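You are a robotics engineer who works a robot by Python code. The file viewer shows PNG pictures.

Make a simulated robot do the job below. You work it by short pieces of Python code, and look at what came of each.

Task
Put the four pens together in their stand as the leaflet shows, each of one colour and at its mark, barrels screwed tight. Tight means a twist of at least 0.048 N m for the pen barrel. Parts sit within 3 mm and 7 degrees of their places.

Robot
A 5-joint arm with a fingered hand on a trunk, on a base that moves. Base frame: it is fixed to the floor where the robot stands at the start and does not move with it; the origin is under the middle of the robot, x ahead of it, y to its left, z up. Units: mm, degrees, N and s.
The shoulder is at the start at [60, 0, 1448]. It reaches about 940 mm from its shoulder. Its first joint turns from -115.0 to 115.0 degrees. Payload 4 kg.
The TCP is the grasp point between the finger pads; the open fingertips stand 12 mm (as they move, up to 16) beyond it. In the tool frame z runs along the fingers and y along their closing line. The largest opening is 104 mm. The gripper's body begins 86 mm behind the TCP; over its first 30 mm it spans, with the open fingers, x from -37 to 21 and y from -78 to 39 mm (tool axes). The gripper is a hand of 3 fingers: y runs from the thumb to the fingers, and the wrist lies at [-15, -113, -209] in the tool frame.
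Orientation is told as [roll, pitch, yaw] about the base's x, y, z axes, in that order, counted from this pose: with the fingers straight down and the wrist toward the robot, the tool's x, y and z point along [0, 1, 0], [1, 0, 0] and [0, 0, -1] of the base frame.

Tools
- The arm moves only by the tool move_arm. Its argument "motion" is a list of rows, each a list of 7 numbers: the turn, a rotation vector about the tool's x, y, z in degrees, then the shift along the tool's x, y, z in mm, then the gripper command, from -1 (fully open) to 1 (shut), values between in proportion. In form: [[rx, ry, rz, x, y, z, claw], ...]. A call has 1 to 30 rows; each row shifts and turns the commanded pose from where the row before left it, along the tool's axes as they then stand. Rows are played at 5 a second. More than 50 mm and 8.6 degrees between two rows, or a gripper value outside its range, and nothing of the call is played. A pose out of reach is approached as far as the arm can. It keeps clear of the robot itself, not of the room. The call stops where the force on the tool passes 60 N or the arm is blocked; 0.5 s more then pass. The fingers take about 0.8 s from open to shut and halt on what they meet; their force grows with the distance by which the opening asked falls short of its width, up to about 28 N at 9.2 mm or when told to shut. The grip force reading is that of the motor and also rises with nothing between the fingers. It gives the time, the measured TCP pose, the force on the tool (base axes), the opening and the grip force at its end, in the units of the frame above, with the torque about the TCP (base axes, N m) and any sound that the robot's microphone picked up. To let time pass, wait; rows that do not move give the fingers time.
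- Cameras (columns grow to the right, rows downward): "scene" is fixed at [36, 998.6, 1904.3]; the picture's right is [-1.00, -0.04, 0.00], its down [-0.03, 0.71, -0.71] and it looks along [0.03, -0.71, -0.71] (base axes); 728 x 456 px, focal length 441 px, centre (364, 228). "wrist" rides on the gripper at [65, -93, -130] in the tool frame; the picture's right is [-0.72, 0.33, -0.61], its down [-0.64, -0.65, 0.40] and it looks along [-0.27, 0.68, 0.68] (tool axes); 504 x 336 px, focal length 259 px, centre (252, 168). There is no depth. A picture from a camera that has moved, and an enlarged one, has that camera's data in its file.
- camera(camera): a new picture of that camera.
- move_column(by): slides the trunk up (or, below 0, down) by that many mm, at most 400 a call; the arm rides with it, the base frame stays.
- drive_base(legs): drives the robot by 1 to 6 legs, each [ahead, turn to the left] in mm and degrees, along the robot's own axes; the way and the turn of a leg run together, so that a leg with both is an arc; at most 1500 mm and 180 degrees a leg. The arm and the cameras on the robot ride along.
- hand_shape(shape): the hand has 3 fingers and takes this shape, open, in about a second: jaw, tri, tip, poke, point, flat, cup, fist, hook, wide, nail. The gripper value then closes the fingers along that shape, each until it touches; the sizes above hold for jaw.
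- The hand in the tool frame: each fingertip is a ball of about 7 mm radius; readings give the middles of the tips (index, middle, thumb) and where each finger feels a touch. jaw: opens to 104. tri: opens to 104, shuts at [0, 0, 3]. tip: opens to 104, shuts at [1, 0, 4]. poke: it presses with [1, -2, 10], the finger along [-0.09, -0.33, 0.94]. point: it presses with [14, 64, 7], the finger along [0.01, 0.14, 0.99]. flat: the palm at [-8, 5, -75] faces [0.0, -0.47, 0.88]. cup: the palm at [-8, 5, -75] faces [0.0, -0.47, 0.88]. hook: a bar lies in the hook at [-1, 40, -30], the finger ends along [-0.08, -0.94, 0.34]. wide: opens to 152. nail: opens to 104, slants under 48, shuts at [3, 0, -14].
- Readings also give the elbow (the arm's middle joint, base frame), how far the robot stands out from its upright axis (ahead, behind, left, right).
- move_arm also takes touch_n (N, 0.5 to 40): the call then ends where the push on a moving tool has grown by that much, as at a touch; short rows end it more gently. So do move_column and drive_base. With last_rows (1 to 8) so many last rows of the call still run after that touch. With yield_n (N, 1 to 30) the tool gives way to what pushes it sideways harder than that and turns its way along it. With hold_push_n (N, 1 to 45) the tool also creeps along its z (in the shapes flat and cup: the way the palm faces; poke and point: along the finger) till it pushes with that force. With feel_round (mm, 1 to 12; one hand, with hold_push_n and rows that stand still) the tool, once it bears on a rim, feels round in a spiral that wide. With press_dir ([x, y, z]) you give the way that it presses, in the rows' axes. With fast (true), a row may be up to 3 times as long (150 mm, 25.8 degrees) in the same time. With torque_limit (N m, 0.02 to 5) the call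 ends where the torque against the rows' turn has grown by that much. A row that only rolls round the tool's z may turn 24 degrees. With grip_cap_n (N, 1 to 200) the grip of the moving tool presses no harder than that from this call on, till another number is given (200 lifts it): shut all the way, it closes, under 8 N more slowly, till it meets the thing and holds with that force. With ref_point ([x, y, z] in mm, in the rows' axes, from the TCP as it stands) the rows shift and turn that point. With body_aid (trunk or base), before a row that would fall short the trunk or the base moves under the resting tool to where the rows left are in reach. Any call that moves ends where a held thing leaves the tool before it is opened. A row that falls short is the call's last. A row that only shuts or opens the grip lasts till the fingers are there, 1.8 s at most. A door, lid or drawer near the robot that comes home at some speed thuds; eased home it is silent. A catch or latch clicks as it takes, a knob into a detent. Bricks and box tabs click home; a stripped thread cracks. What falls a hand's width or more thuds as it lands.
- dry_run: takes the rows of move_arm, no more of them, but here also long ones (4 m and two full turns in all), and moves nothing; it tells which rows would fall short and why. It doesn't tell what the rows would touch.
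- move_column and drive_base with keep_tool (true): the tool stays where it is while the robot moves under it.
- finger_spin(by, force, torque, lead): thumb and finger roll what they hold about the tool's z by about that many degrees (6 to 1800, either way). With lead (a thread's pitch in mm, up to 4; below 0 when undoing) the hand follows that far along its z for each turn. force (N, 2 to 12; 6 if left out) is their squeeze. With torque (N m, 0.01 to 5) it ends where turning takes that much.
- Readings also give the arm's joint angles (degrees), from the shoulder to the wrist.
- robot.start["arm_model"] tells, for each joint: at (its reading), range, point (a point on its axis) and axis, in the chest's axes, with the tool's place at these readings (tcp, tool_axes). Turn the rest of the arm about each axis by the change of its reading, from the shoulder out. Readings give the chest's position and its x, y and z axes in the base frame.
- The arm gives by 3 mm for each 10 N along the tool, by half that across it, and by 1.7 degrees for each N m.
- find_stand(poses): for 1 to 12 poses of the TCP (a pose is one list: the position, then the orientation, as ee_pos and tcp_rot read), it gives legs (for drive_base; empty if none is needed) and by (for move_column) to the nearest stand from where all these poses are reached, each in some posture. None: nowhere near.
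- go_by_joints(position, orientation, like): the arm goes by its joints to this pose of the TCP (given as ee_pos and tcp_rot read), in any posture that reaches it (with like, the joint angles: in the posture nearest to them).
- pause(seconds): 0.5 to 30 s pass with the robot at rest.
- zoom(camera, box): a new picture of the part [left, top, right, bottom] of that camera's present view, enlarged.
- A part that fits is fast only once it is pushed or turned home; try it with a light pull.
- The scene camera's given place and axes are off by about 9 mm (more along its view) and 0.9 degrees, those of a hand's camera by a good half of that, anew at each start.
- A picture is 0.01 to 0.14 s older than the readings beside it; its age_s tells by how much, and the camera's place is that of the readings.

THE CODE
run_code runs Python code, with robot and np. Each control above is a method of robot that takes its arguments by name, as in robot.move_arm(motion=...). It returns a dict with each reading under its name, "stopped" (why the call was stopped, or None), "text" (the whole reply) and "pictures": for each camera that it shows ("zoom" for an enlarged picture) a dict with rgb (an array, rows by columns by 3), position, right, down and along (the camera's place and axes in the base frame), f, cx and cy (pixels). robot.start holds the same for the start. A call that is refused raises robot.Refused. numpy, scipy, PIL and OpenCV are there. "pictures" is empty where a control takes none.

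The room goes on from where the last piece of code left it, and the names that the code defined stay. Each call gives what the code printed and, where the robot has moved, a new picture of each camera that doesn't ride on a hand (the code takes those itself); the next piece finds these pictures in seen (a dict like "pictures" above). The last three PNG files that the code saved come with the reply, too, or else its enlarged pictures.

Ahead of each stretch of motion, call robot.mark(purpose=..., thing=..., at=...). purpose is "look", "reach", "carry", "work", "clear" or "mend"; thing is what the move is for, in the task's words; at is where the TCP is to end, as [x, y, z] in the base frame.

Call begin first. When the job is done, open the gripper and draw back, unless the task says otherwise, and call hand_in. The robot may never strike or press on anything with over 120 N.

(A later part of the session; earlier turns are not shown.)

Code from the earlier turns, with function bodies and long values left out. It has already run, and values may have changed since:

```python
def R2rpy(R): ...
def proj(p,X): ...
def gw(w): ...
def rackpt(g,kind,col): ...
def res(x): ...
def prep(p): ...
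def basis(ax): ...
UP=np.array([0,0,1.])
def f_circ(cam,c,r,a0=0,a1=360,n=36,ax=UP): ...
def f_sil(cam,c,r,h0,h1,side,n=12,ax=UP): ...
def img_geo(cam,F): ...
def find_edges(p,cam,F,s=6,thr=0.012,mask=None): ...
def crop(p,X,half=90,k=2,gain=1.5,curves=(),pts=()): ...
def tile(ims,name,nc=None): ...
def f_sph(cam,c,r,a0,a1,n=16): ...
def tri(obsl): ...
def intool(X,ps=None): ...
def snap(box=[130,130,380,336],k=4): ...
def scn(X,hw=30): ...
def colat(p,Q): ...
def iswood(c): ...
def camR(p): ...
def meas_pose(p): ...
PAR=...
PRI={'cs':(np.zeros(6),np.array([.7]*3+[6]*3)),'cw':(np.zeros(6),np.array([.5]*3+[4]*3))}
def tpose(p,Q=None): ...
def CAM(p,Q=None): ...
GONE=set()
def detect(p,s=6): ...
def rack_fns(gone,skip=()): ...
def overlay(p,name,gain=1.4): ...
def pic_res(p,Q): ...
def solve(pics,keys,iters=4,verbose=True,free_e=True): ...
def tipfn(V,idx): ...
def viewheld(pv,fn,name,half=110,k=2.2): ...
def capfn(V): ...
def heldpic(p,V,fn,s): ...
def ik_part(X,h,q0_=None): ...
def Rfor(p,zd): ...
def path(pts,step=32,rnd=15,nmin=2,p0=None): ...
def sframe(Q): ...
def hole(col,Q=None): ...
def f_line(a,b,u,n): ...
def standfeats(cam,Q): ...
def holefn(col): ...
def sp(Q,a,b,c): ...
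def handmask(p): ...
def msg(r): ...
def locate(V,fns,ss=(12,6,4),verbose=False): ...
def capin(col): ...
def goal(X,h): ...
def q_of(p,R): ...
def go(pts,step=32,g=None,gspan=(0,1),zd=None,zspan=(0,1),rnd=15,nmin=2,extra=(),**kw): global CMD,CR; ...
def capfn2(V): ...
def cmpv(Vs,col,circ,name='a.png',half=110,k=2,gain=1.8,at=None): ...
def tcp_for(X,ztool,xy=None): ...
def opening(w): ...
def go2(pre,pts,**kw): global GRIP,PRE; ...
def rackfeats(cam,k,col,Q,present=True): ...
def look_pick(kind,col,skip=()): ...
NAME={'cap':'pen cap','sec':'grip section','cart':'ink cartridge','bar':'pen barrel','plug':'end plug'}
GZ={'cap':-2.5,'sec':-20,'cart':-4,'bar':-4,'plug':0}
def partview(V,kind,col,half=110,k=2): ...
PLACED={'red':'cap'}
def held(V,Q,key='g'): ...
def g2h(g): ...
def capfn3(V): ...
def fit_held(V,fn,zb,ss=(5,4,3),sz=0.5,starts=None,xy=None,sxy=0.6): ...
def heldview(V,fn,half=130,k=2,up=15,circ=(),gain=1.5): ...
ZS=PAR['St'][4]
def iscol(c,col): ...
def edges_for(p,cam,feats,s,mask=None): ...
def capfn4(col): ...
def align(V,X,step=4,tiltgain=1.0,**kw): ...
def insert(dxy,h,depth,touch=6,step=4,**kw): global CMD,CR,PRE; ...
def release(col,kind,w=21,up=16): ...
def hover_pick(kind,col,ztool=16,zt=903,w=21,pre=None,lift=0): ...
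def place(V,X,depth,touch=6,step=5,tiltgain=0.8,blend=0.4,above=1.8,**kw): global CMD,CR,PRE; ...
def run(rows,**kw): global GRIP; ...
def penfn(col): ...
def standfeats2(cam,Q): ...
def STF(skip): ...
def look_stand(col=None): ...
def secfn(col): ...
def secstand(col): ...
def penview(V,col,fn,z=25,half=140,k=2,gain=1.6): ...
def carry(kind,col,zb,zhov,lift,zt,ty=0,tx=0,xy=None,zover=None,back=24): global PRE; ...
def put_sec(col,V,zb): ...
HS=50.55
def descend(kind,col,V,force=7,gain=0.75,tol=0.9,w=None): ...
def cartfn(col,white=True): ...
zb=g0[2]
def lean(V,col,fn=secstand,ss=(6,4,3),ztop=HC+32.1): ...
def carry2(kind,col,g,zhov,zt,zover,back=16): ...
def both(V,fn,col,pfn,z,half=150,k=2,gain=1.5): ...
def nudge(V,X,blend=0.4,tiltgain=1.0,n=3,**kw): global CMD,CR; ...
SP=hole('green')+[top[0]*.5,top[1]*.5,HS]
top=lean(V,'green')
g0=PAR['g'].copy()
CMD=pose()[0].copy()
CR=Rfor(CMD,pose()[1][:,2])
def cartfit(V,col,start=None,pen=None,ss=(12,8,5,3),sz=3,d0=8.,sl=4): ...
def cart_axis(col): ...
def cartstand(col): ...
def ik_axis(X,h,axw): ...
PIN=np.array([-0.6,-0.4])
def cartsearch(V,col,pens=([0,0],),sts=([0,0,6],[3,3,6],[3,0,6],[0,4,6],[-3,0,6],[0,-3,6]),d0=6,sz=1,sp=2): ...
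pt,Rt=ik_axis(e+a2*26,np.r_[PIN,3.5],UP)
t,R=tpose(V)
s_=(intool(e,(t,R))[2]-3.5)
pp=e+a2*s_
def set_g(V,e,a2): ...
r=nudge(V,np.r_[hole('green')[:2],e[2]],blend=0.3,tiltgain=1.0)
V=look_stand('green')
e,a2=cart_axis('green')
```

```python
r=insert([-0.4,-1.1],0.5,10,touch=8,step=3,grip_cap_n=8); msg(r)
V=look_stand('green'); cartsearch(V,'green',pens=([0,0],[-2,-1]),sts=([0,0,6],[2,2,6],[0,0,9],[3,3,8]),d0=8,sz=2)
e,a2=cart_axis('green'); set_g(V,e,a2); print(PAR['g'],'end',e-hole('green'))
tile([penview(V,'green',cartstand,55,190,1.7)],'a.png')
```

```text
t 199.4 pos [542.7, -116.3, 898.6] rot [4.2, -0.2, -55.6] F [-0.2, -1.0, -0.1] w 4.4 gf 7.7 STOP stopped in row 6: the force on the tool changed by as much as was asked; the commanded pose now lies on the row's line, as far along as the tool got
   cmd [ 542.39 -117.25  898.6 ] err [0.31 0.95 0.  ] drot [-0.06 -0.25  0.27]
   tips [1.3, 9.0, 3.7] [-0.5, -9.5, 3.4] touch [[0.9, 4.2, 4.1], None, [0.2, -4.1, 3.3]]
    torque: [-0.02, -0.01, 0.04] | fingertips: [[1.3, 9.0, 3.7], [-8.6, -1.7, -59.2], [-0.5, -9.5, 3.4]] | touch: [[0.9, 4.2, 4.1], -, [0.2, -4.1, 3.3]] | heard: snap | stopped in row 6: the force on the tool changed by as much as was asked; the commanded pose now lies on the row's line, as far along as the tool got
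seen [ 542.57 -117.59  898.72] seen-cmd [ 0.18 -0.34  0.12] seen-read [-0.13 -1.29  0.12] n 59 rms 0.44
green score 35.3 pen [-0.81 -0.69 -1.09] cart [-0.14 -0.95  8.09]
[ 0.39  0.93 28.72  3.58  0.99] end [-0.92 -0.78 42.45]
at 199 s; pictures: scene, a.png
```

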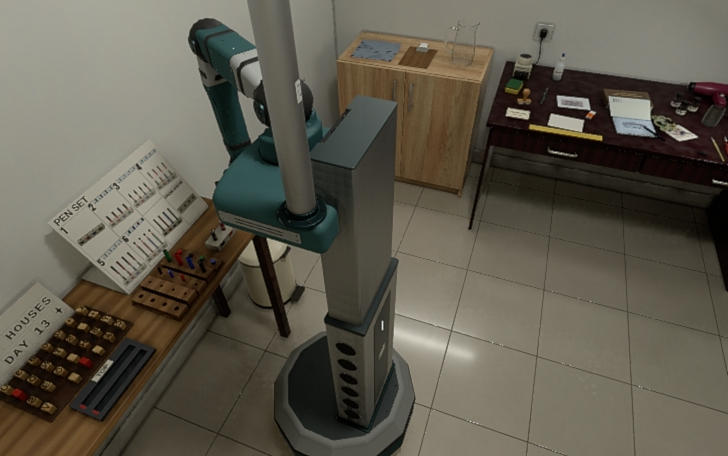

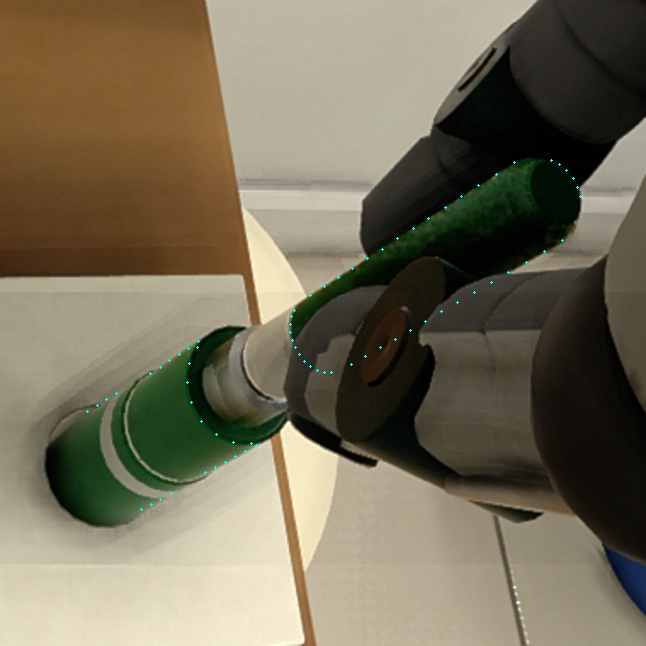

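```python
PLACED['green']='cart'
robot.mark(purpose='clear',thing='green ink cartridge',at=(CMD+[0,0,40]).tolist())
r=go2([opening(20)],[CMD+[1,1,40]],step=14,zd=-UP)
V=look_stand(); cartsearch(V,'green',pens=([0,0],[-.8,-.7]),sts=([0,0,8],[-.8,-.7,8]),d0=8,sz=1); im=penview(V,'green',cartstand,55,180,1.3)
GZ['cart']=-15.5; OFFR=np.array([0.3,-0.2,-0.2])
def hover_pick(kind,col,ztool=16,zt=903,w=21,zstand=None):
    X=rackpt(PAR['G'],kind,col); hv=tcp_for(X,ztool)-OFFR
    robot.mark(purpose='reach',thing=f'{col} {NAME[kind]}',at=tcp_for(X,GZ[kind]).tolist())
    d=hv-CMD; d[2]=0; L=np.linalg.norm(d); d/=L; zs=max(zstand or zt,CMD[2])
    Ls=min((90-CMD[1])/d[1],L-40)   # until past the stand
    pts=[np.r_[CMD[:2],zs]+d*15,np.r_[CMD[:2],zs]+d*Ls,np.r_[hv[:2],max(zt,hv[2]+8)]-d*14,hv]
    go(pts,step=34,g=gw(w),zd=-UP,rnd=24)
    return look_pick(kind,col)
V=hover_pick('cart','red',ztool=10,w=16); tile([im,partview(V,'cart','red',117)],'a.png')
```

```text
t 201.5 pos [542.3, -113.9, 939.0] rot [-0.1, -0.1, -49.3] F [0.0, -0.2, 0.0] w 19.4 gf 0.1  
   cmd [ 543.39 -116.25  938.6 ] err [-1.09  2.35  0.4 ] drot [-0.1  -0.1   0.22]
seen [ 543.1  -115.5   938.26] seen-cmd [-0.29  0.75 -0.34] seen-read [ 0.8  -1.6  -0.74] n 60 rms 0.34
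green score 44.1 pen [-0.38 -0.33 -1.15] cart [-0.45 -0.74  7.76]
t 204.8 pos [641.2, 196.2, 860.1] rot [0.1, 0.2, -5.7] F [0.4, 0.3, -0.8] w 16.6 gf 0.1  
   cmd [643.86 194.71 861.83] err [-2.66  1.49 -1.73] drot [0.1  0.2  0.06]
seen [641.68 194.84 860.55] seen-cmd [-2.18  0.13 -1.28] seen-read [ 0.48 -1.36  0.45] n 166 rms 0.48
part top in tool [-0.71  2.11  8.91]
at 205 s; pictures: scene, a.png
```

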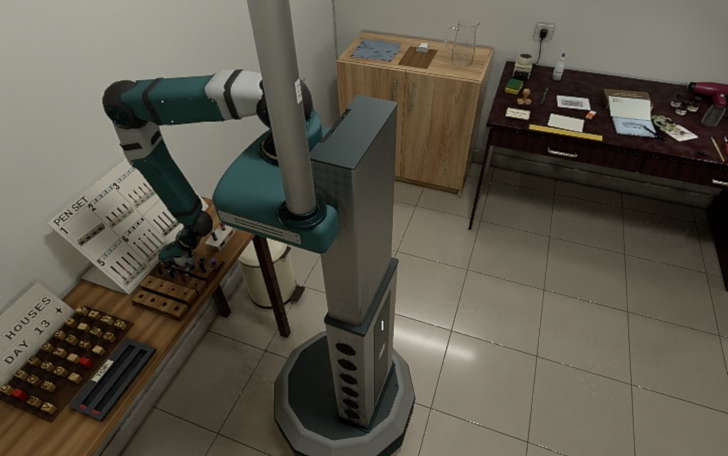

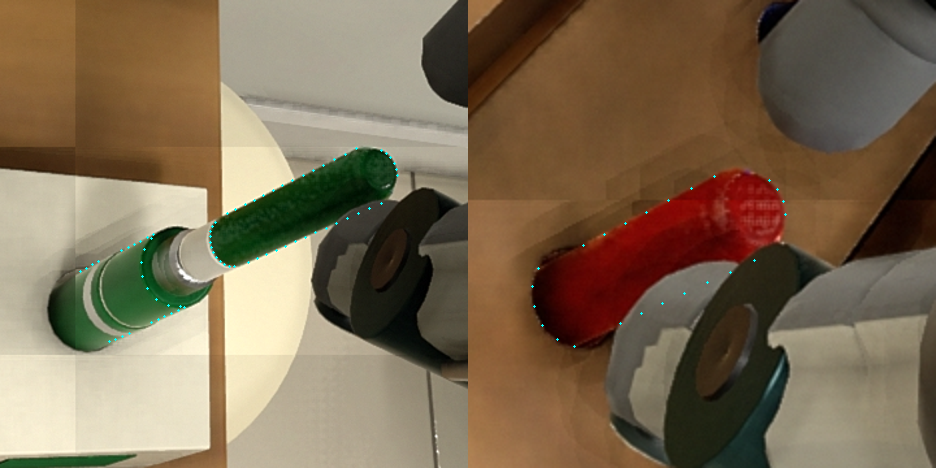

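```python
OFFR=np.array([-1.5,0,-1.])
Va,Vb=descend('cart','red',V,force=5,gain=0.6,tol=0.7); tile([partview(v_,'cart','red',120) for v_ in(Va,Vb)],'a.png')
```

```text
t 206.1 pos [646.4, 196.1, 836.3] rot [0.2, 0.2, -5.7] F [0.1, 0.4, 0.1] w 16.6 gf 0.1  
   cmd [646.06 194.44 837.41] err [ 0.34  1.66 -1.11] drot [0.2  0.2  0.07]
seen [646.29 195.2  837.39] seen-cmd [ 0.23  0.76 -0.03] seen-read [-0.11 -0.9   1.09] n 130 rms 0.53
part top in tool [ -1.44  -2.47 -14.25]
t 208.0 pos [644.8, 195.7, 836.6] rot [0.2, 0.1, -5.7] F [-1.4, 0.2, 0.5] w 1.1 gf 5.0  
   cmd [644.35 193.94 836.41] err [0.45 1.76 0.19] drot [0.2  0.1  0.17]
   tips [1.0, 7.5, 4.6] [0.1, -10.1, 2.8] touch [[0.8, 2.0, 4.2], None, [-0.7, -5.3, 2.8]]
seen [644.95 195.14 836.51] seen-cmd [0.6  1.2  0.09] seen-read [ 0.15 -0.56 -0.09] n 134 rms 0.46
part top in tool [ -1.25  -1.13 -15.13]
at 208 s; pictures: scene, a.png
```

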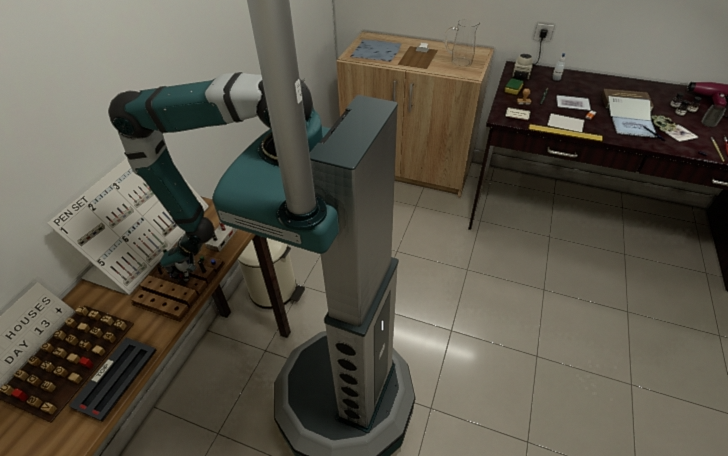

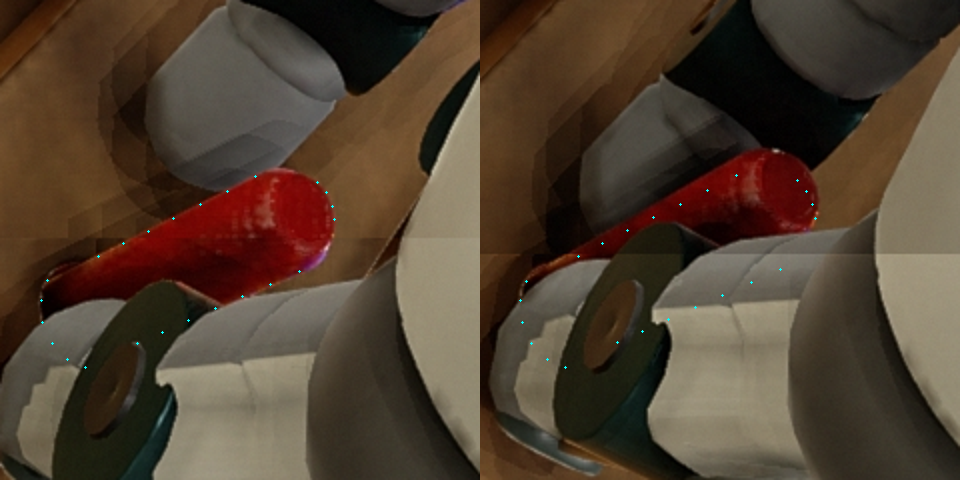

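```python
def lift_fit(kind,col,Vb,fn,L,lift,extra_keys=()):
    zt_=intool(rackpt(PAR['G'],kind,col),tpose(Vb))[2]
    robot.mark(purpose='carry',thing=f'{col} {NAME[kind]}',at=(hole(col)+[0,0,85]).tolist())
    r=go([CMD+[0,0,lift]],step=18); GONE.add((kind,col)); print(r['fingertips'],r.get('touch'))
    V=snap([70,130,380,336]); locate(V,rack_fns(GONE),ss=(14,7,4)); Hs=scn(tpose(V)[0]+[0,0,-15],22)
    return two_view(V,Hs,fn,zt_+L,extra_keys)
def two_view(V,Hs,fn,zb,extra_keys=(),starts=((0,0),(2.5,2.5),(0,3),(2.5,0),(-2,0),(0,-3)),up=22):
    best=None; PRI['g']=(np.r_[0,-.3,zb,0,0],np.array([1,1,.6,3,3]))
    for t0 in starts:
        PAR['g']=np.r_[0,-.3,zb,t0]
        for s_ in(10,6,3): qs=[heldpic(V,V,fn,s_),heldpic(Hs,V,fn,s_)]; solve(qs,['g'],3,False,free_e=False)
        sc=sum(np.exp(-pic_res(q,PAR)**2/2).sum() for q in qs)
        if best is None or sc>best[0]: best=(sc,PAR['g'].copy())
    PAR['g']=best[1]
    qs=[heldpic(V,V,fn,4),heldpic(Hs,V,fn,4)]; solve(qs,['g']+list(extra_keys),3,True,free_e=False); print('score',best[0],'zb prior',zb)
    c,ax=held(V,PAR); cam=CAM(Hs)
    tile([heldview(V,fn,up=up,half=140,k=1.8),crop(Hs,proj(cam,c+ax*up),140,1.8,1.5,curves=[proj(cam,F[0]) for _,F in fn(V)(cam,PAR)])],'a.png'); return V,Hs
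V,Hs=lift_fit('cart','red',Vb,cartfn('red'),50,55)
```

```text
t 209.4 pos [644.0, 195.3, 891.9] rot [0.2, 0.1, -5.7] F [0.1, 0.3, -0.7] w 1.1 gf 5.8  
   cmd [644.35 193.94 891.41] err [-0.35  1.36  0.49] drot [0.2  0.1  0.16]
[[1.0, 7.5, 4.6], [-9.0, -3.1, -57.5], [-0.1, -10.6, 3.5]] [[0.6, 2.9, 4.5], None, [-0.4, -5.0, 2.9]]
seen [644.02 195.03 892.77] seen-cmd [-0.33  1.09  1.35] seen-read [ 0.02 -0.27  0.87] n 248 rms 0.38
n 89 rms 0.66
  g [-0.96 -0.27 34.33  1.83  1.13] +- [0.08 0.11 0.14 0.1  0.1 ]
score 67.99384415514683 zb prior 34.87058849091028
at 209 s; pictures: scene, a.png
```

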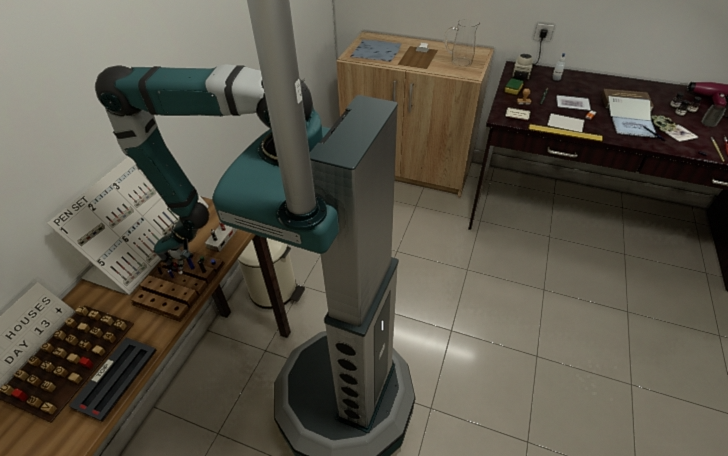

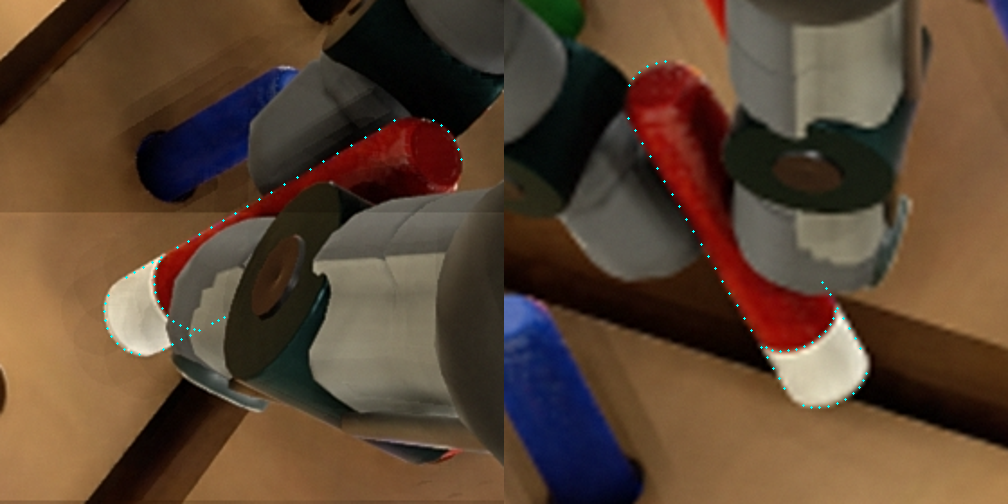

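```python
def cart_hover(col,zt=927,zover=927):
    global g0,zb,SP,top
    g0=PAR['g'].copy(); zb=g0[2]
    V=carry2('cart',col,g0,ZS+HS+5.5,zt,zover,back=8); return cart_look(V,col,True)
def cart_look(V,col,first=False,white=False):
    global SP,top
    g0=PAR['g'].copy()
    c,ax=fit_held(V,cartfn(col,white),zb,ss=(6,4,3),starts=[g0[3:],(0,0)],xy=g0[:2],sxy=0.4,sz=0.25)
    if first: top=lean(V,col); SP=hole(col)+[top[0]*.6,top[1]*.6,HS]
    print('end - spigot',c-SP)
    tile([both(V,cartfn(col),col,secstand,62,160,1.8)],'a.png'); return V
OFFS=np.array([0.3,0.4,0.2])
V=cart_hover('red')
```

```text
t 212.1 pos [575.8, -19.1, 917.9] rot [2.0, -1.2, -40.0] F [0.2, -0.6, -0.2] w 1.1 gf 4.3  
   cmd [576.   -21.6  917.78] err [-0.2   2.5   0.12] drot [ 0.17 -0.08  0.15]
   tips [1.0, 7.5, 4.6] [-0.1, -10.6, 3.5] touch [[1.9, 2.7, 5.2], None, [0.0, -4.9, 2.6]]
seen [576.92 -20.62 917.45] seen-cmd [ 0.92  0.98 -0.33] seen-read [ 1.12 -1.52 -0.45] n 102 rms 0.42
held [-1.01 -0.27 34.32  1.86  1.3 ] score 25.6/28 end in tool [-2.01 -0.97 34.32] axis [-0.06 -0.29]
red lean [ 0.39 -0.6  -1.1 ] top offset [ 0.5  -0.77 -1.1 ] n 15
end - spigot [0.32 1.17 4.97]
at 212 s; pictures: scene, a.png
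```

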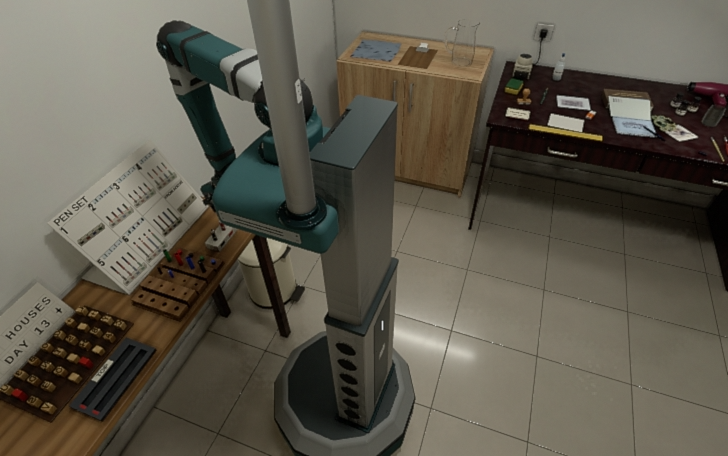

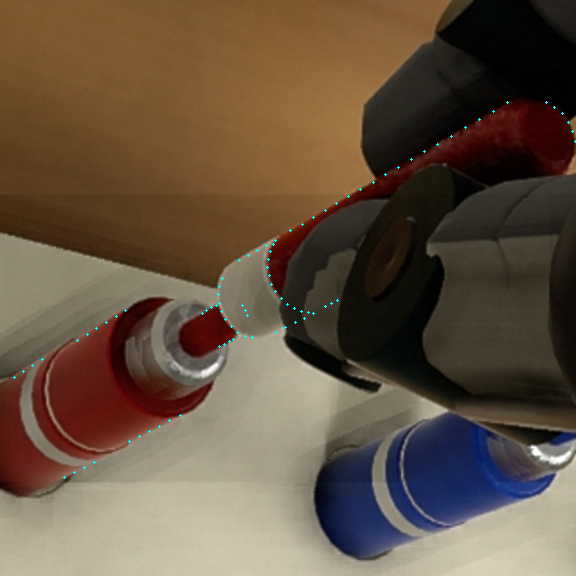

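```python
def cart_state(col,d0=5,sz=1.2):
    V=look_stand(col); g1=PAR['g'].copy()
    c,ax=fit_held(V,cartfn(col,False),zb-.3,ss=(6,4,3),starts=[g1[3:],(0,0)],xy=g1[:2],sxy=0.4,sz=0.5)
    d=c-hole(col); pl=np.degrees(d[:2]/(d[2]+21.6)); print('end',d[:2],'depth %.1f'%(HS-d[2]),'pen lean',pl,'cart lean',ax[:2]*57.3,'kink',ax[:2]*57.3-pl)
    PAR['pl']=np.r_[pl,-1.1]
    tile([both(V,cartfn(col),col,secstand,55,170,1.7)],'a.png'); return V,c,ax,pl
def cart_on(V,col,SP):
    robot.mark(purpose='work',thing=f'{col} ink cartridge',at=(SP+[0,0,zb-8]).tolist())
    r=place(V,SP,7.5,touch=2,step=3,tiltgain=1.0,blend=0.35,above=1.8); return cart_state(col)
SP=hole('red')+[0.1,-0.1,HS]
V,c,ax,pl=cart_on(V,'red',SP)
```

```text
t 214.1 pos [576.0, -20.5, 909.0] rot [1.9, -1.2, -40.2] F [-0.4, -0.2, -0.3] w 1.1 gf 5.3 STOP stopped in row 8: the force on the tool changed by as much as was asked; the commanded pose now lies on the row's line, as far along as the tool got
   cmd [575.73 -22.03 909.  ] err [0.27 1.53 0.  ] drot [0.03 0.1  0.07]
   tips [1.0, 7.5, 4.6] [0.0, -10.0, 2.3] touch [[1.0, 2.7, 4.4], None, [-0.1, -5.4, 3.1]] []
seen [576.07 -21.6  909.14] seen-cmd [0.34 0.43 0.14] seen-read [ 0.07 -1.1   0.14] n 98 rms 0.41
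held [-0.91 -0.28 34.11  3.39  1.39] score 21.8/24 end in tool [-2.72 -1.02 34.11] axis [1.06 0.95]
end [-0.77 -0.86] depth 3.1 pen lean [-0.64 -0.72] cart lean [1.06 0.95] kink [1.69 1.67]
at 214 s; pictures: scene, a.png
```

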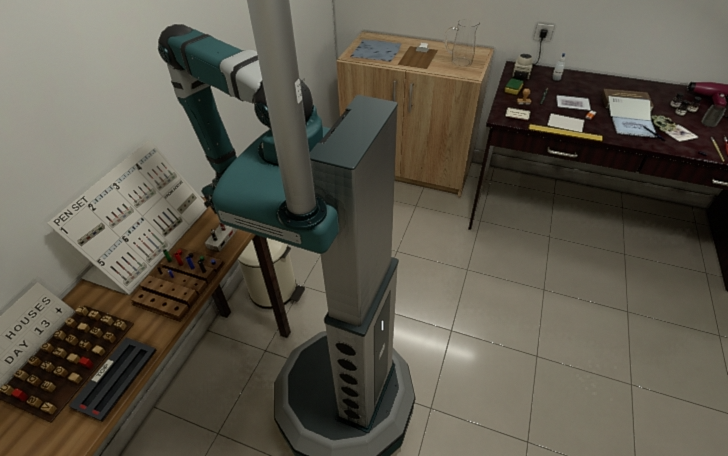

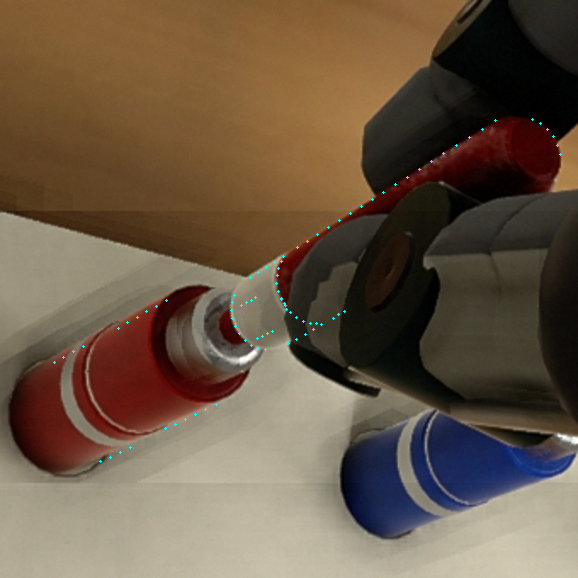

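```python
def cart_press(col,c,ax,pl):
    k=np.radians(ax[:2]*57.3-pl)*(zb-3.5); r=insert(-0.45*k,0.5,8.5-(HS-(c[2]-ZS))+7,touch=8,step=3,grip_cap_n=8); print([l for l in r['text'].split('\n') if 'heard' in l])
    return r,cart_state(col)
r,(V,c,ax,pl)=cart_press('red',c,ax,pl)
```

```text
t 215.8 pos [575.0, -21.4, 903.8] rot [1.7, -1.1, -40.3] F [-0.6, 0.6, 1.0] w 1.6 gf 8.0 STOP stopped in row 6: the force on the tool changed by as much as was asked; the commanded pose now lies on the row's line, as far along as the tool got
   cmd [575.32 -22.43 903.8 ] err [-0.32  1.03  0.  ] drot [-0.17  0.2   0.05]
   tips [1.0, 7.5, 4.6] [0.0, -10.0, 2.3] touch [[0.9, 2.7, 3.6], None, [-0.1, -5.4, 3.1]]
[]
seen [575.34 -21.9  904.02] seen-cmd [0.02 0.53 0.22] seen-read [ 0.34 -0.5   0.22] n 91 rms 0.36
held [-0.99 -0.16 33.82  3.71  3.13] score 20.9/24 end in tool [-2.95 -1.81 33.82] axis [2.6  0.14]
end [-2.27 -0.87] depth 8.0 pen lean [-2.03 -0.78] cart lean [2.6  0.14] kink [4.62 0.92]
at 216 s; pictures: scene, a.png
```

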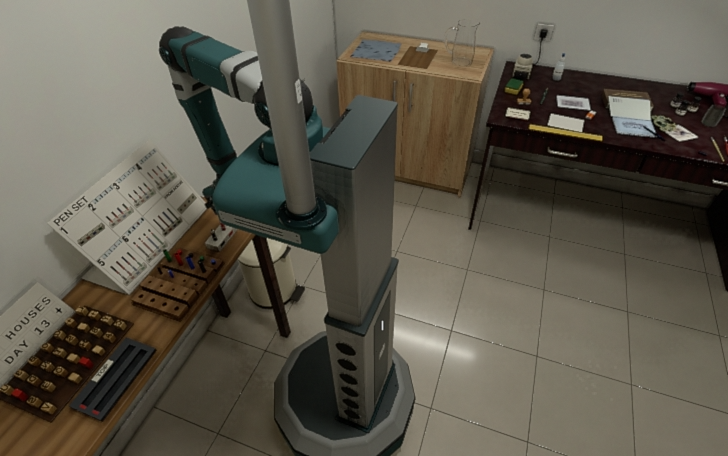

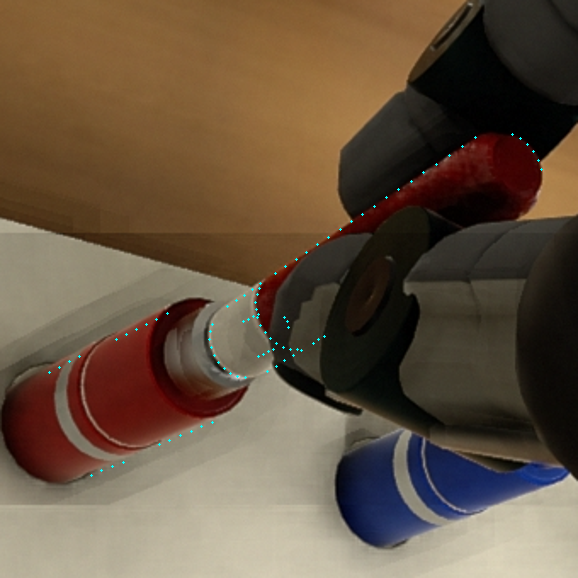

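```python
OFFS=np.array([0.3,0.5,0.2])
r=nudge(V,np.r_[hole('red')[:2]+[0.2,0.1],c[2]+0.3],blend=0.3,tiltgain=1.15); msg(r)
V,c,ax,pl=cart_state('red')
```

```text
t 216.6 pos [575.8, -21.2, 905.7] rot [4.3, -3.7, -43.1] F [0.6, -0.3, 0.3] w 1.6 gf 8.1  
    torque: [-0.02, 0.02, 0.0] | fingertips: [[1.0, 7.5, 4.6], [-9.1, -2.8, -57.8], [0.0, -10.0, 2.3]] | touch: [[0.8, 3.7, 4.7], -, [-0.5, -4.7, 3.4]]
seen [575.7  -21.27 905.08] seen-cmd [-0.07  0.33  0.92] seen-read [-0.1  -0.07 -0.62] n 95 rms 0.33
held [-1.   -0.02 33.75  5.35  4.52] score 17.6/22 end in tool [-3.83 -2.41 33.75] axis [1.27 0.14]
end [-0.93 -0.31] depth 7.0 pen lean [-0.82 -0.27] cart lean [1.27 0.14] kink [2.1  0.42]
at 217 s; pictures: scene, a.png
```

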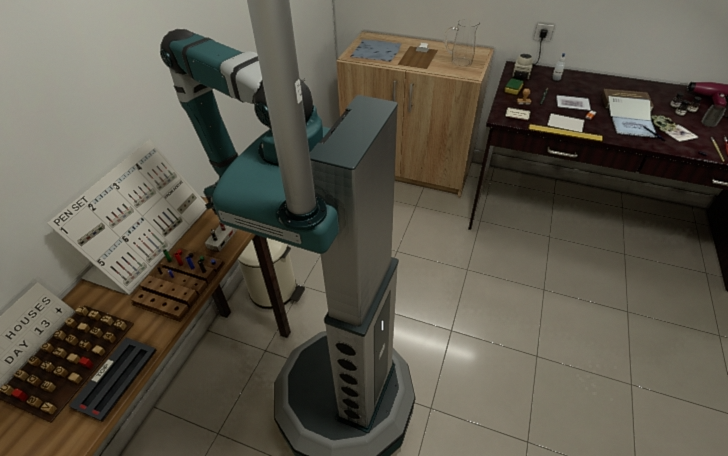

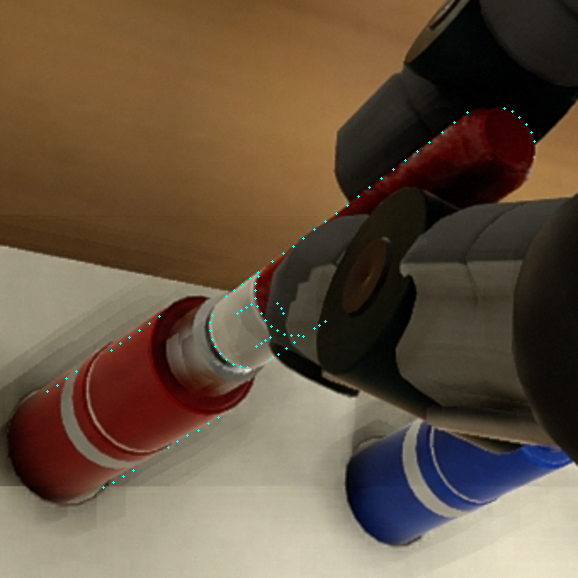

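```python
r=insert([-1.2,-0.25],0.2,9,touch=8,step=2.5); msg(r)
V,c,ax,pl=cart_state('red')
```

```text
t 218.3 pos [574.5, -21.1, 901.6] rot [4.2, -3.8, -43.2] F [0.1, -0.6, 3.4] w 1.8 gf 8.2 STOP stopped in row 6: the force on the tool changed by as much as was asked; the commanded pose now lies on the row's line, as far along as the tool got
   cmd [574.57 -21.86 901.6 ] err [-0.07  0.76  0.  ] drot [-0.07 -0.23  0.26]
   tips [1.0, 7.5, 4.6] [0.0, -10.0, 2.3] touch [[0.6, 2.4, 4.0], None, [0.0, -5.0, 2.8]]
    torque: [-0.01, -0.02, 0.01] | fingertips: [[1.0, 7.5, 4.6], [-9.1, -2.8, -57.8], [0.0, -10.0, 2.3]] | touch: [[0.6, 2.4, 4.0], -, [0.0, -5.0, 2.8]] | heard: snap | stopped in row 6: the force on the tool changed by as much as was asked; the commanded pose now lies on the row's line, as far along as the tool got
seen [575.93 -22.11 901.52] seen-cmd [ 1.36 -0.25 -0.08] seen-read [ 1.43 -1.01 -0.08] n 95 rms 0.35
held [-1.18  0.28 33.49  4.53  3.94] score 15.4/20 end in tool [-3.55 -1.78 33.49] axis [ 0.28 -0.02]
end [-0.07 -1.4 ] depth 10.3 pen lean [-0.07 -1.3 ] cart lean [ 0.28 -0.02] kink [0.35 1.28]
at 218 s; pictures: scene, a.png
```

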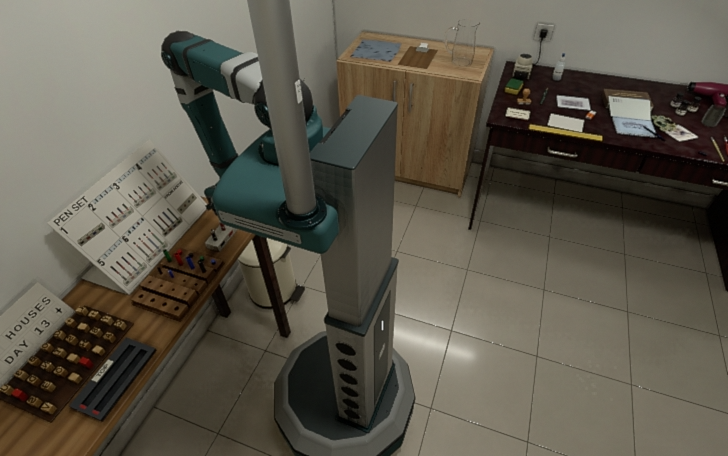

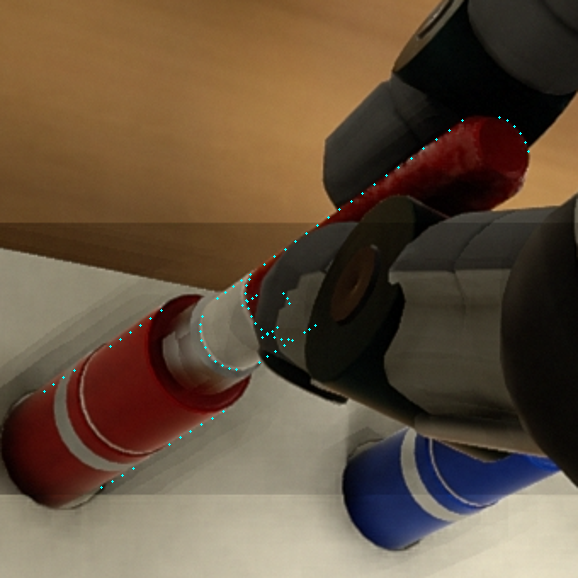

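```python
def cart_release(col):
    PLACED[col]='cart'
    robot.mark(purpose='clear',thing=f'{col} ink cartridge',at=(CMD+[0,0,36]).tolist())
    r=go2([opening(20)],[np.r_[CMD[:2],939]],step=14,zd=-UP)
    V=look_stand(); cartsearch(V,col,pens=([0,0],),sts=([0,0,8],[0,0,9.5]),d0=8.5,sz=1.5,sp=.7); return V,penview(V,col,cartstand,55,180,1.3)
V,im=cart_release('red')
OFFR=np.array([0.1,0.6,0.]); PIN=np.array([-0.7,-0.4])
def hover_pick(kind,col,ztool=16,zt=903,w=21,zstand=None):
    X=rackpt(PAR['G'],kind,col); hv=tcp_for(X,ztool)-OFFR
    robot.mark(purpose='reach',thing=f'{col} {NAME[kind]}',at=tcp_for(X,GZ[kind]).tolist())
    d=hv-CMD; d[2]=0; L=np.linalg.norm(d); d/=L; zs=max(zstand or zt,CMD[2])
    Ls=min((75-CMD[1])/d[1],L-40)   # until past the stand
    pts=[np.r_[CMD[:2],zs]+d*15,np.r_[CMD[:2],zs]+d*Ls,np.r_[hv[:2],max(zt,hv[2]+14)]-d*3,hv]
    go(pts,step=32,g=gw(w),zd=-UP,rnd=26)
    return look_pick(kind,col)
V=hover_pick('cart','blue',ztool=10,w=16); tile([im,partview(V,'cart','blue',117)],'a.png')
```

```text
t 220.4 pos [573.9, -20.9, 937.9] rot [0.1, -0.1, -37.8] F [0.9, -0.1, -0.2] w 21.8 gf 0.1  
   cmd [574.57 -21.86 939.  ] err [-0.67  0.96 -1.1 ] drot [ 0.1  -0.1  -0.11]
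seen [574.67 -21.76 938.23] seen-cmd [ 0.1   0.09 -0.77] seen-read [ 0.77 -0.86  0.33] n 82 rms 0.20
red score 35.8 pen [ 0.46 -0.09 -1.16] cart [-0.19  1.32  8.57]
t 223.3 pos [684.6, 182.0, 860.3] rot [0.0, -0.1, -6.8] F [0.5, -0.4, -0.4] w 17.1 gf 0.1  
   cmd [685.01 180.7  861.63] err [-0.41  1.3  -1.33] drot [ 0.   -0.1   0.21]
seen [684.39 181.88 860.41] seen-cmd [-0.62  1.18 -1.22] seen-read [-0.21 -0.12  0.11] n 179 rms 0.53
part top in tool [-1.21  0.37  8.77]
at 223 s; pictures: scene, a.png
```

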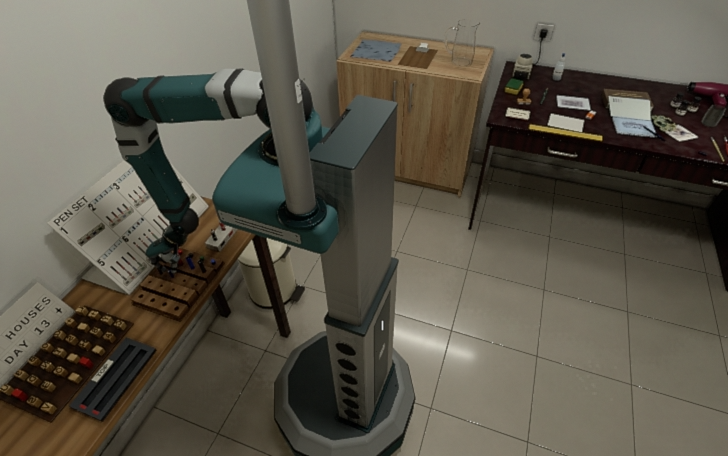

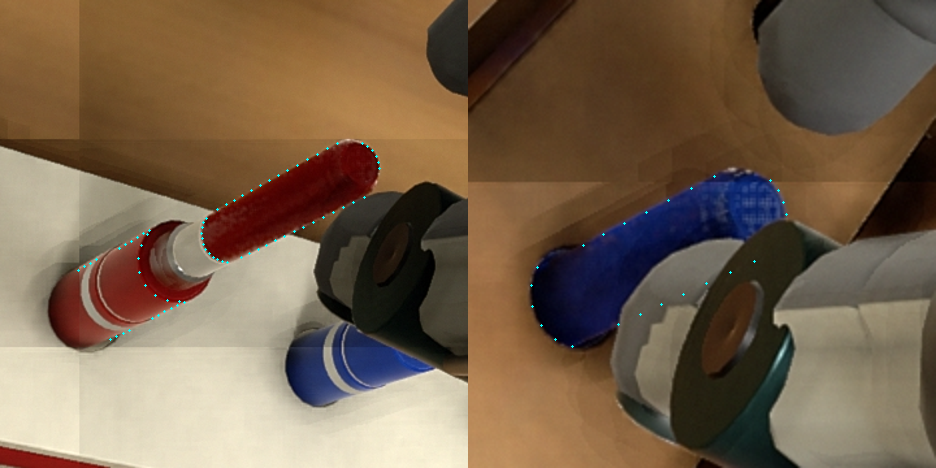

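```python
OFFR=np.array([0.,0.8,-0.5])
Va,Vb=descend('cart','blue',V,force=5,gain=0.4,tol=0.8)
V,Hs=lift_fit('cart','blue',Vb,cartfn('blue'),50,55)
```

```text
t 224.7 pos [686.0, 181.5, 836.3] rot [0.0, 0.0, -6.9] F [1.1, 0.5, 0.4] w 17.1 gf 0.0  
   cmd [685.36 180.35 837.36] err [ 0.64  1.15 -1.06] drot [ 0.   -0.    0.15]
seen [684.88 181.24 837.23] seen-cmd [-0.47  0.89 -0.12] seen-read [-1.12 -0.26  0.93] n 143 rms 0.55
part top in tool [ -0.57  -0.17 -14.4 ]
t 226.0 pos [686.1, 181.5, 836.3] rot [0.0, 0.0, -6.9] F [-0.3, -0.8, 0.7] w 5.2 gf 4.8  
   tips [0.3, 8.0, 4.7] [0.1, -9.8, 2.9] touch [[1.1, 3.8, 4.4], None, [1.5, -4.5, 3.8]]
seen [684.93 181.26 837.14] seen-cmd [-0.43  0.9  -0.21] seen-read [-1.17 -0.24  0.84] n 155 rms 0.55
part top in tool [ -0.59  -0.22 -14.49]
t 227.5 pos [685.5, 181.0, 892.8] rot [-0.1, -0.1, -6.9] F [0.5, 0.1, 0.2] w 4.8 gf 4.8  
   cmd [685.36 180.35 892.36] err [0.14 0.65 0.44] drot [-0.1  -0.1   0.15]
[[0.3, 8.0, 4.7], [-8.6, -1.8, -57.4], [-0.4, -11.1, 3.3]] [[1.2, 2.3, 3.4], None, [0.8, -4.2, 3.3]]
seen [685.81 180.5  893.3 ] seen-cmd [0.46 0.15 0.95] seen-read [ 0.31 -0.5   0.5 ] n 249 rms 0.45
n 92 rms 0.58
  g [-0.52 -0.16 35.3   1.23  0.63] +- [0.08 0.12 0.15 0.1  0.11]
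score 72.66014285610522 zb prior 35.508256871797784
at 227 s; pictures: scene, a.png
```

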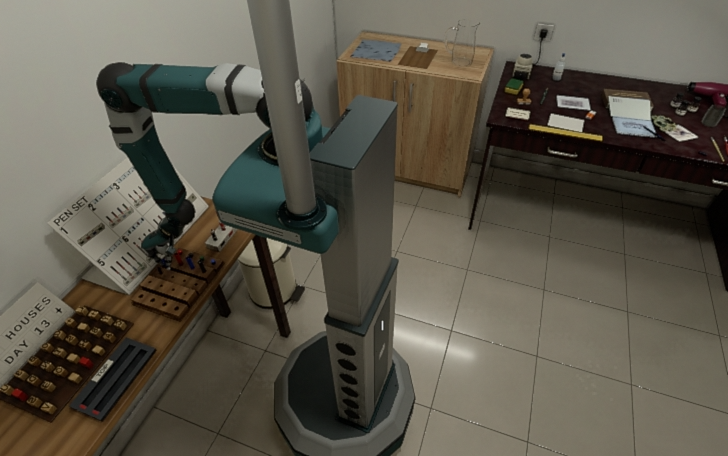

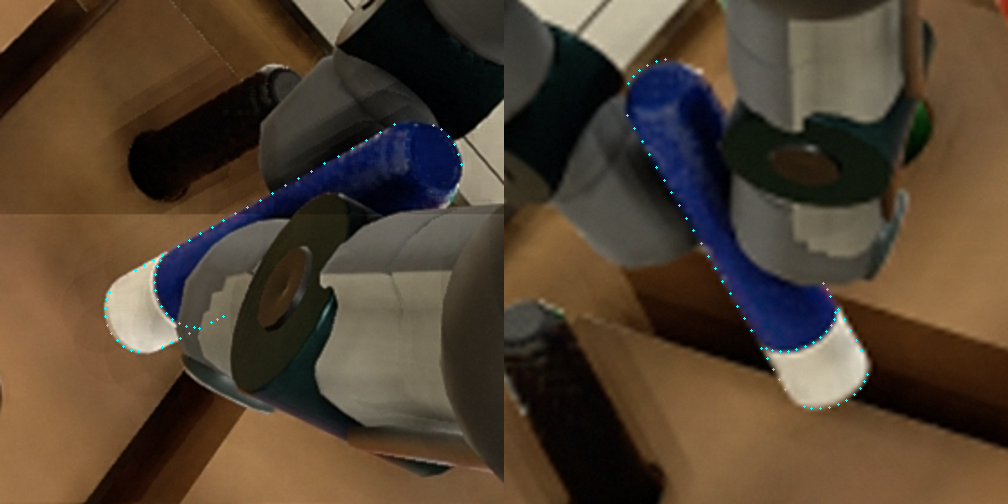

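```python
OFFS=np.array([0.1,0.3,0.])
V=cart_hover('blue',zt=950,zover=968)
```

```text
t 231.0 pos [561.4, -68.3, 918.3] rot [1.3, -0.5, -45.5] F [-0.3, 0.5, -0.1] w 4.8 gf 4.7  
   cmd [560.41 -69.34 918.92] err [ 0.99  1.04 -0.62] drot [0.07 0.13 0.06]
   tips [0.3, 8.0, 4.7] [-0.4, -11.1, 3.3] touch [[-0.1, 2.3, 3.7], None, [1.4, -4.9, 3.0]]
seen [561.12 -69.46 917.75] seen-cmd [ 0.71 -0.12 -1.17] seen-read [-0.28 -1.16 -0.55] n 73 rms 0.33
held [-0.6  -0.11 35.28  1.45  1.16] score 23.7/26 end in tool [-1.41 -0.75 35.28] axis [ 0.5  -0.37]
blue lean [-0.11 -0.33 -1.1 ] top offset [-0.14 -0.42 -1.1 ] n 12
end - spigot [ 0.39 -0.05  4.34]
at 231 s; pictures: scene, a.png
```

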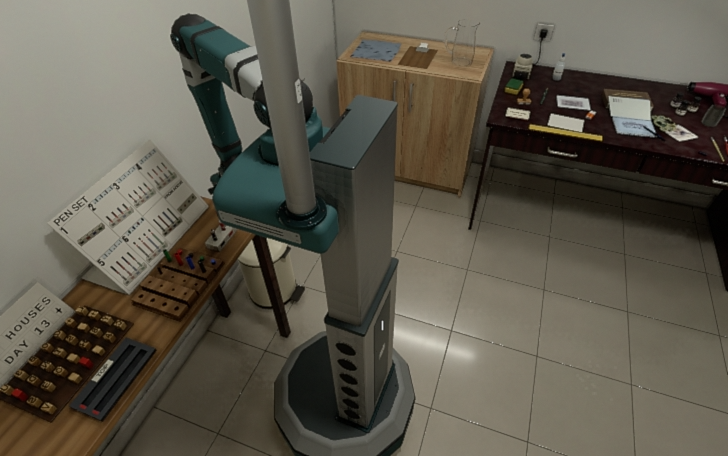

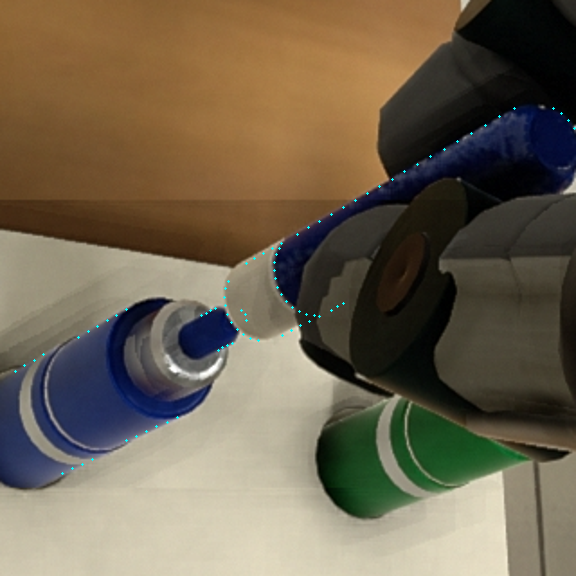

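```python
OFFS=np.array([0.4,0.,0.])
V,c,ax,pl=cart_on(V,'blue',SP)
```

```text
t 233.1 pos [560.5, -67.8, 909.8] rot [1.2, -1.2, -45.5] F [0.3, 0.2, 0.8] w 4.9 gf 4.6 STOP stopped in row 8: the force on the tool changed by as much as was asked; the commanded pose now lies on the row's line, as far along as the tool got
   cmd [559.82 -69.1  909.8 ] err [0.68 1.3  0.  ] drot [-0.25 -0.04  0.38]
   tips [0.3, 8.0, 4.7] [-0.4, -11.1, 3.3] touch [[0.9, 3.0, 4.0], None, [0.4, -5.3, 2.6]] []
seen [560.63 -68.67 909.32] seen-cmd [ 0.82  0.43 -0.48] seen-read [ 0.13 -0.87 -0.48] n 73 rms 0.30
held [-0.54 -0.09 35.04  3.42  1.4 ] score 19.8/22 end in tool [-2.42 -0.86 35.04] axis [1.42 1.36]
end [-0.57 -0.47] depth 3.9 pen lean [-0.48 -0.39] cart lean [1.42 1.36] kink [1.9  1.75]
at 233 s; pictures: scene, a.png
```

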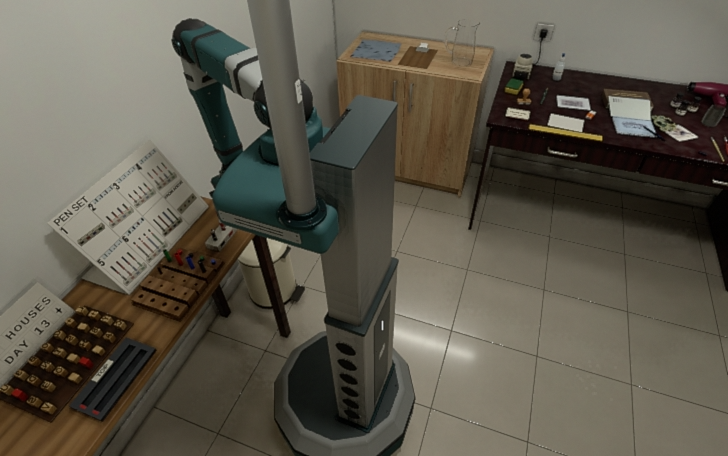

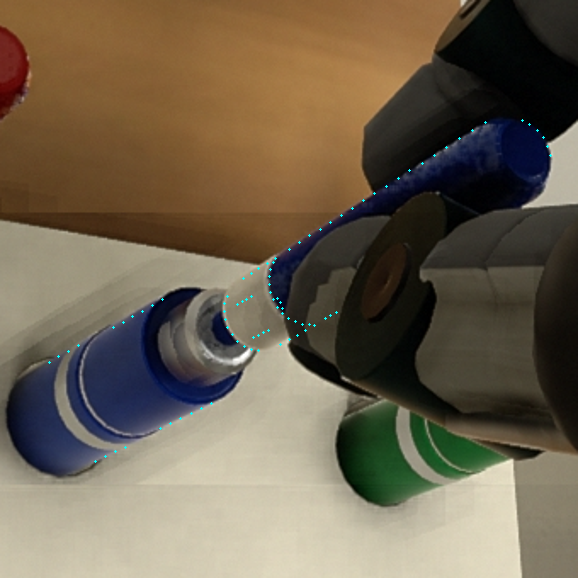

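```python
def cart_press(col,c,ax,pl,gain=1.05):
    k=np.radians(ax[:2]*57.3-pl)*(zb-3.5); r=insert(-gain*k,0.3,8.5-(HS-(c[2]-ZS))+7,touch=8,step=2.5,grip_cap_n=8); print([l for l in r['text'].split('\n') if 'heard' in l])
    return r,cart_state(col)
r,(V,c,ax,pl)=cart_press('blue',c,ax,pl)
```

```text
t 235.0 pos [558.1, -69.3, 905.6] rot [1.4, -1.3, -45.9] F [-1.2, 0.2, 1.8] w 4.0 gf 8.3 STOP stopped in row 7: the force on the tool changed by as much as was asked; the commanded pose now lies on the row's line, as far along as the tool got
   cmd [558.71 -70.12 905.6 ] err [-0.61  0.82  0.  ] drot [-0.06 -0.14  0.18]
   tips [2.5, 8.2, 3.8] [1.8, -9.8, 3.1] touch [[1.5, 3.2, 3.7], None, [1.4, -4.9, 2.9]]
[]
seen [558.74 -70.48 904.91] seen-cmd [ 0.03 -0.36 -0.69] seen-read [ 0.64 -1.18 -0.69] n 69 rms 0.25
held [-0.23  0.05 35.06  1.6   1.25] score 27.5/30 end in tool [-1.11 -0.64 35.06] axis [-0.01  0.16]
end [-1.37 -1.5 ] depth 8.3 pen lean [-1.23 -1.35] cart lean [-0.01  0.16] kink [1.21 1.51]
at 235 s; pictures: scene, a.png
```

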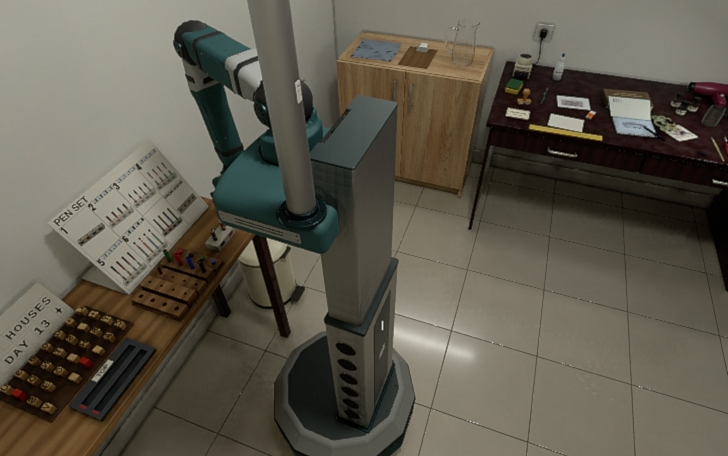

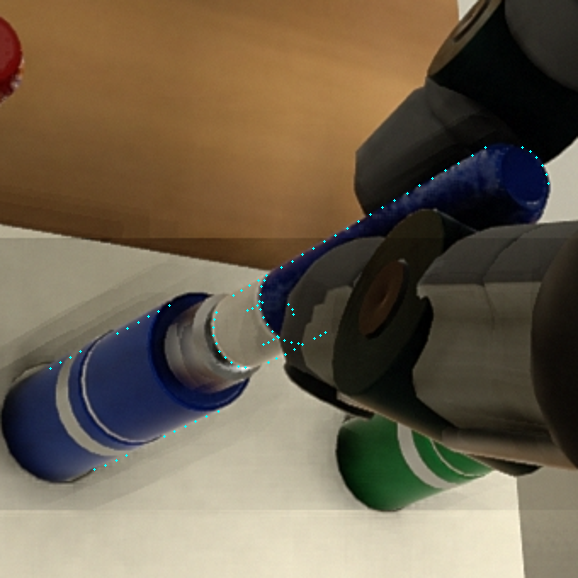

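```python
r=insert([-0.2,-0.3],0.3,9,touch=10.5,step=2.5,grip_cap_n=9.5); msg(r)
V,c,ax,pl=cart_state('blue')
```

```text
t 237.0 pos [558.8, -70.9, 902.2] rot [1.5, -1.2, -46.1] F [-0.2, -0.4, 4.1] w 3.0 gf 9.4 STOP stopped in row 6: the force on the tool changed by as much as was asked; the commanded pose now lies on the row's line, as far along as the tool got
   cmd [558.51 -70.42 902.2 ] err [ 0.29 -0.48  0.  ] drot [ 0.04 -0.05  0.03]
   tips [2.5, 8.2, 3.8] [1.8, -9.8, 3.1] touch [[0.8, 4.2, 4.6], None, [0.9, -3.7, 3.2]]
    torque: [0.0, 0.01, -0.03] | fingertips: [[2.5, 8.2, 3.8], [-8.9, -2.3, -59.1], [1.8, -9.8, 3.1]] | touch: [[0.8, 4.2, 4.6], -, [0.9, -3.7, 3.2]] | heard: snap | stopped in row 6: the force on the tool changed by as much as was asked; the commanded pose now lies on the row's line, as far along as the tool got
seen [559.24 -70.94 902.02] seen-cmd [ 0.73 -0.52 -0.18] seen-read [ 0.44 -0.04 -0.18] n 69 rms 0.33
held [-0.13  0.45 34.58  1.85  1.91] score 20.2/23 end in tool [-1.13 -0.58 34.58] axis [ 0.61 -0.19]
end [-0.85 -1.99] depth 10.7 pen lean [-0.79 -1.85] cart lean [ 0.61 -0.19] kink [1.41 1.66]
at 237 s; pictures: scene, a.png
```

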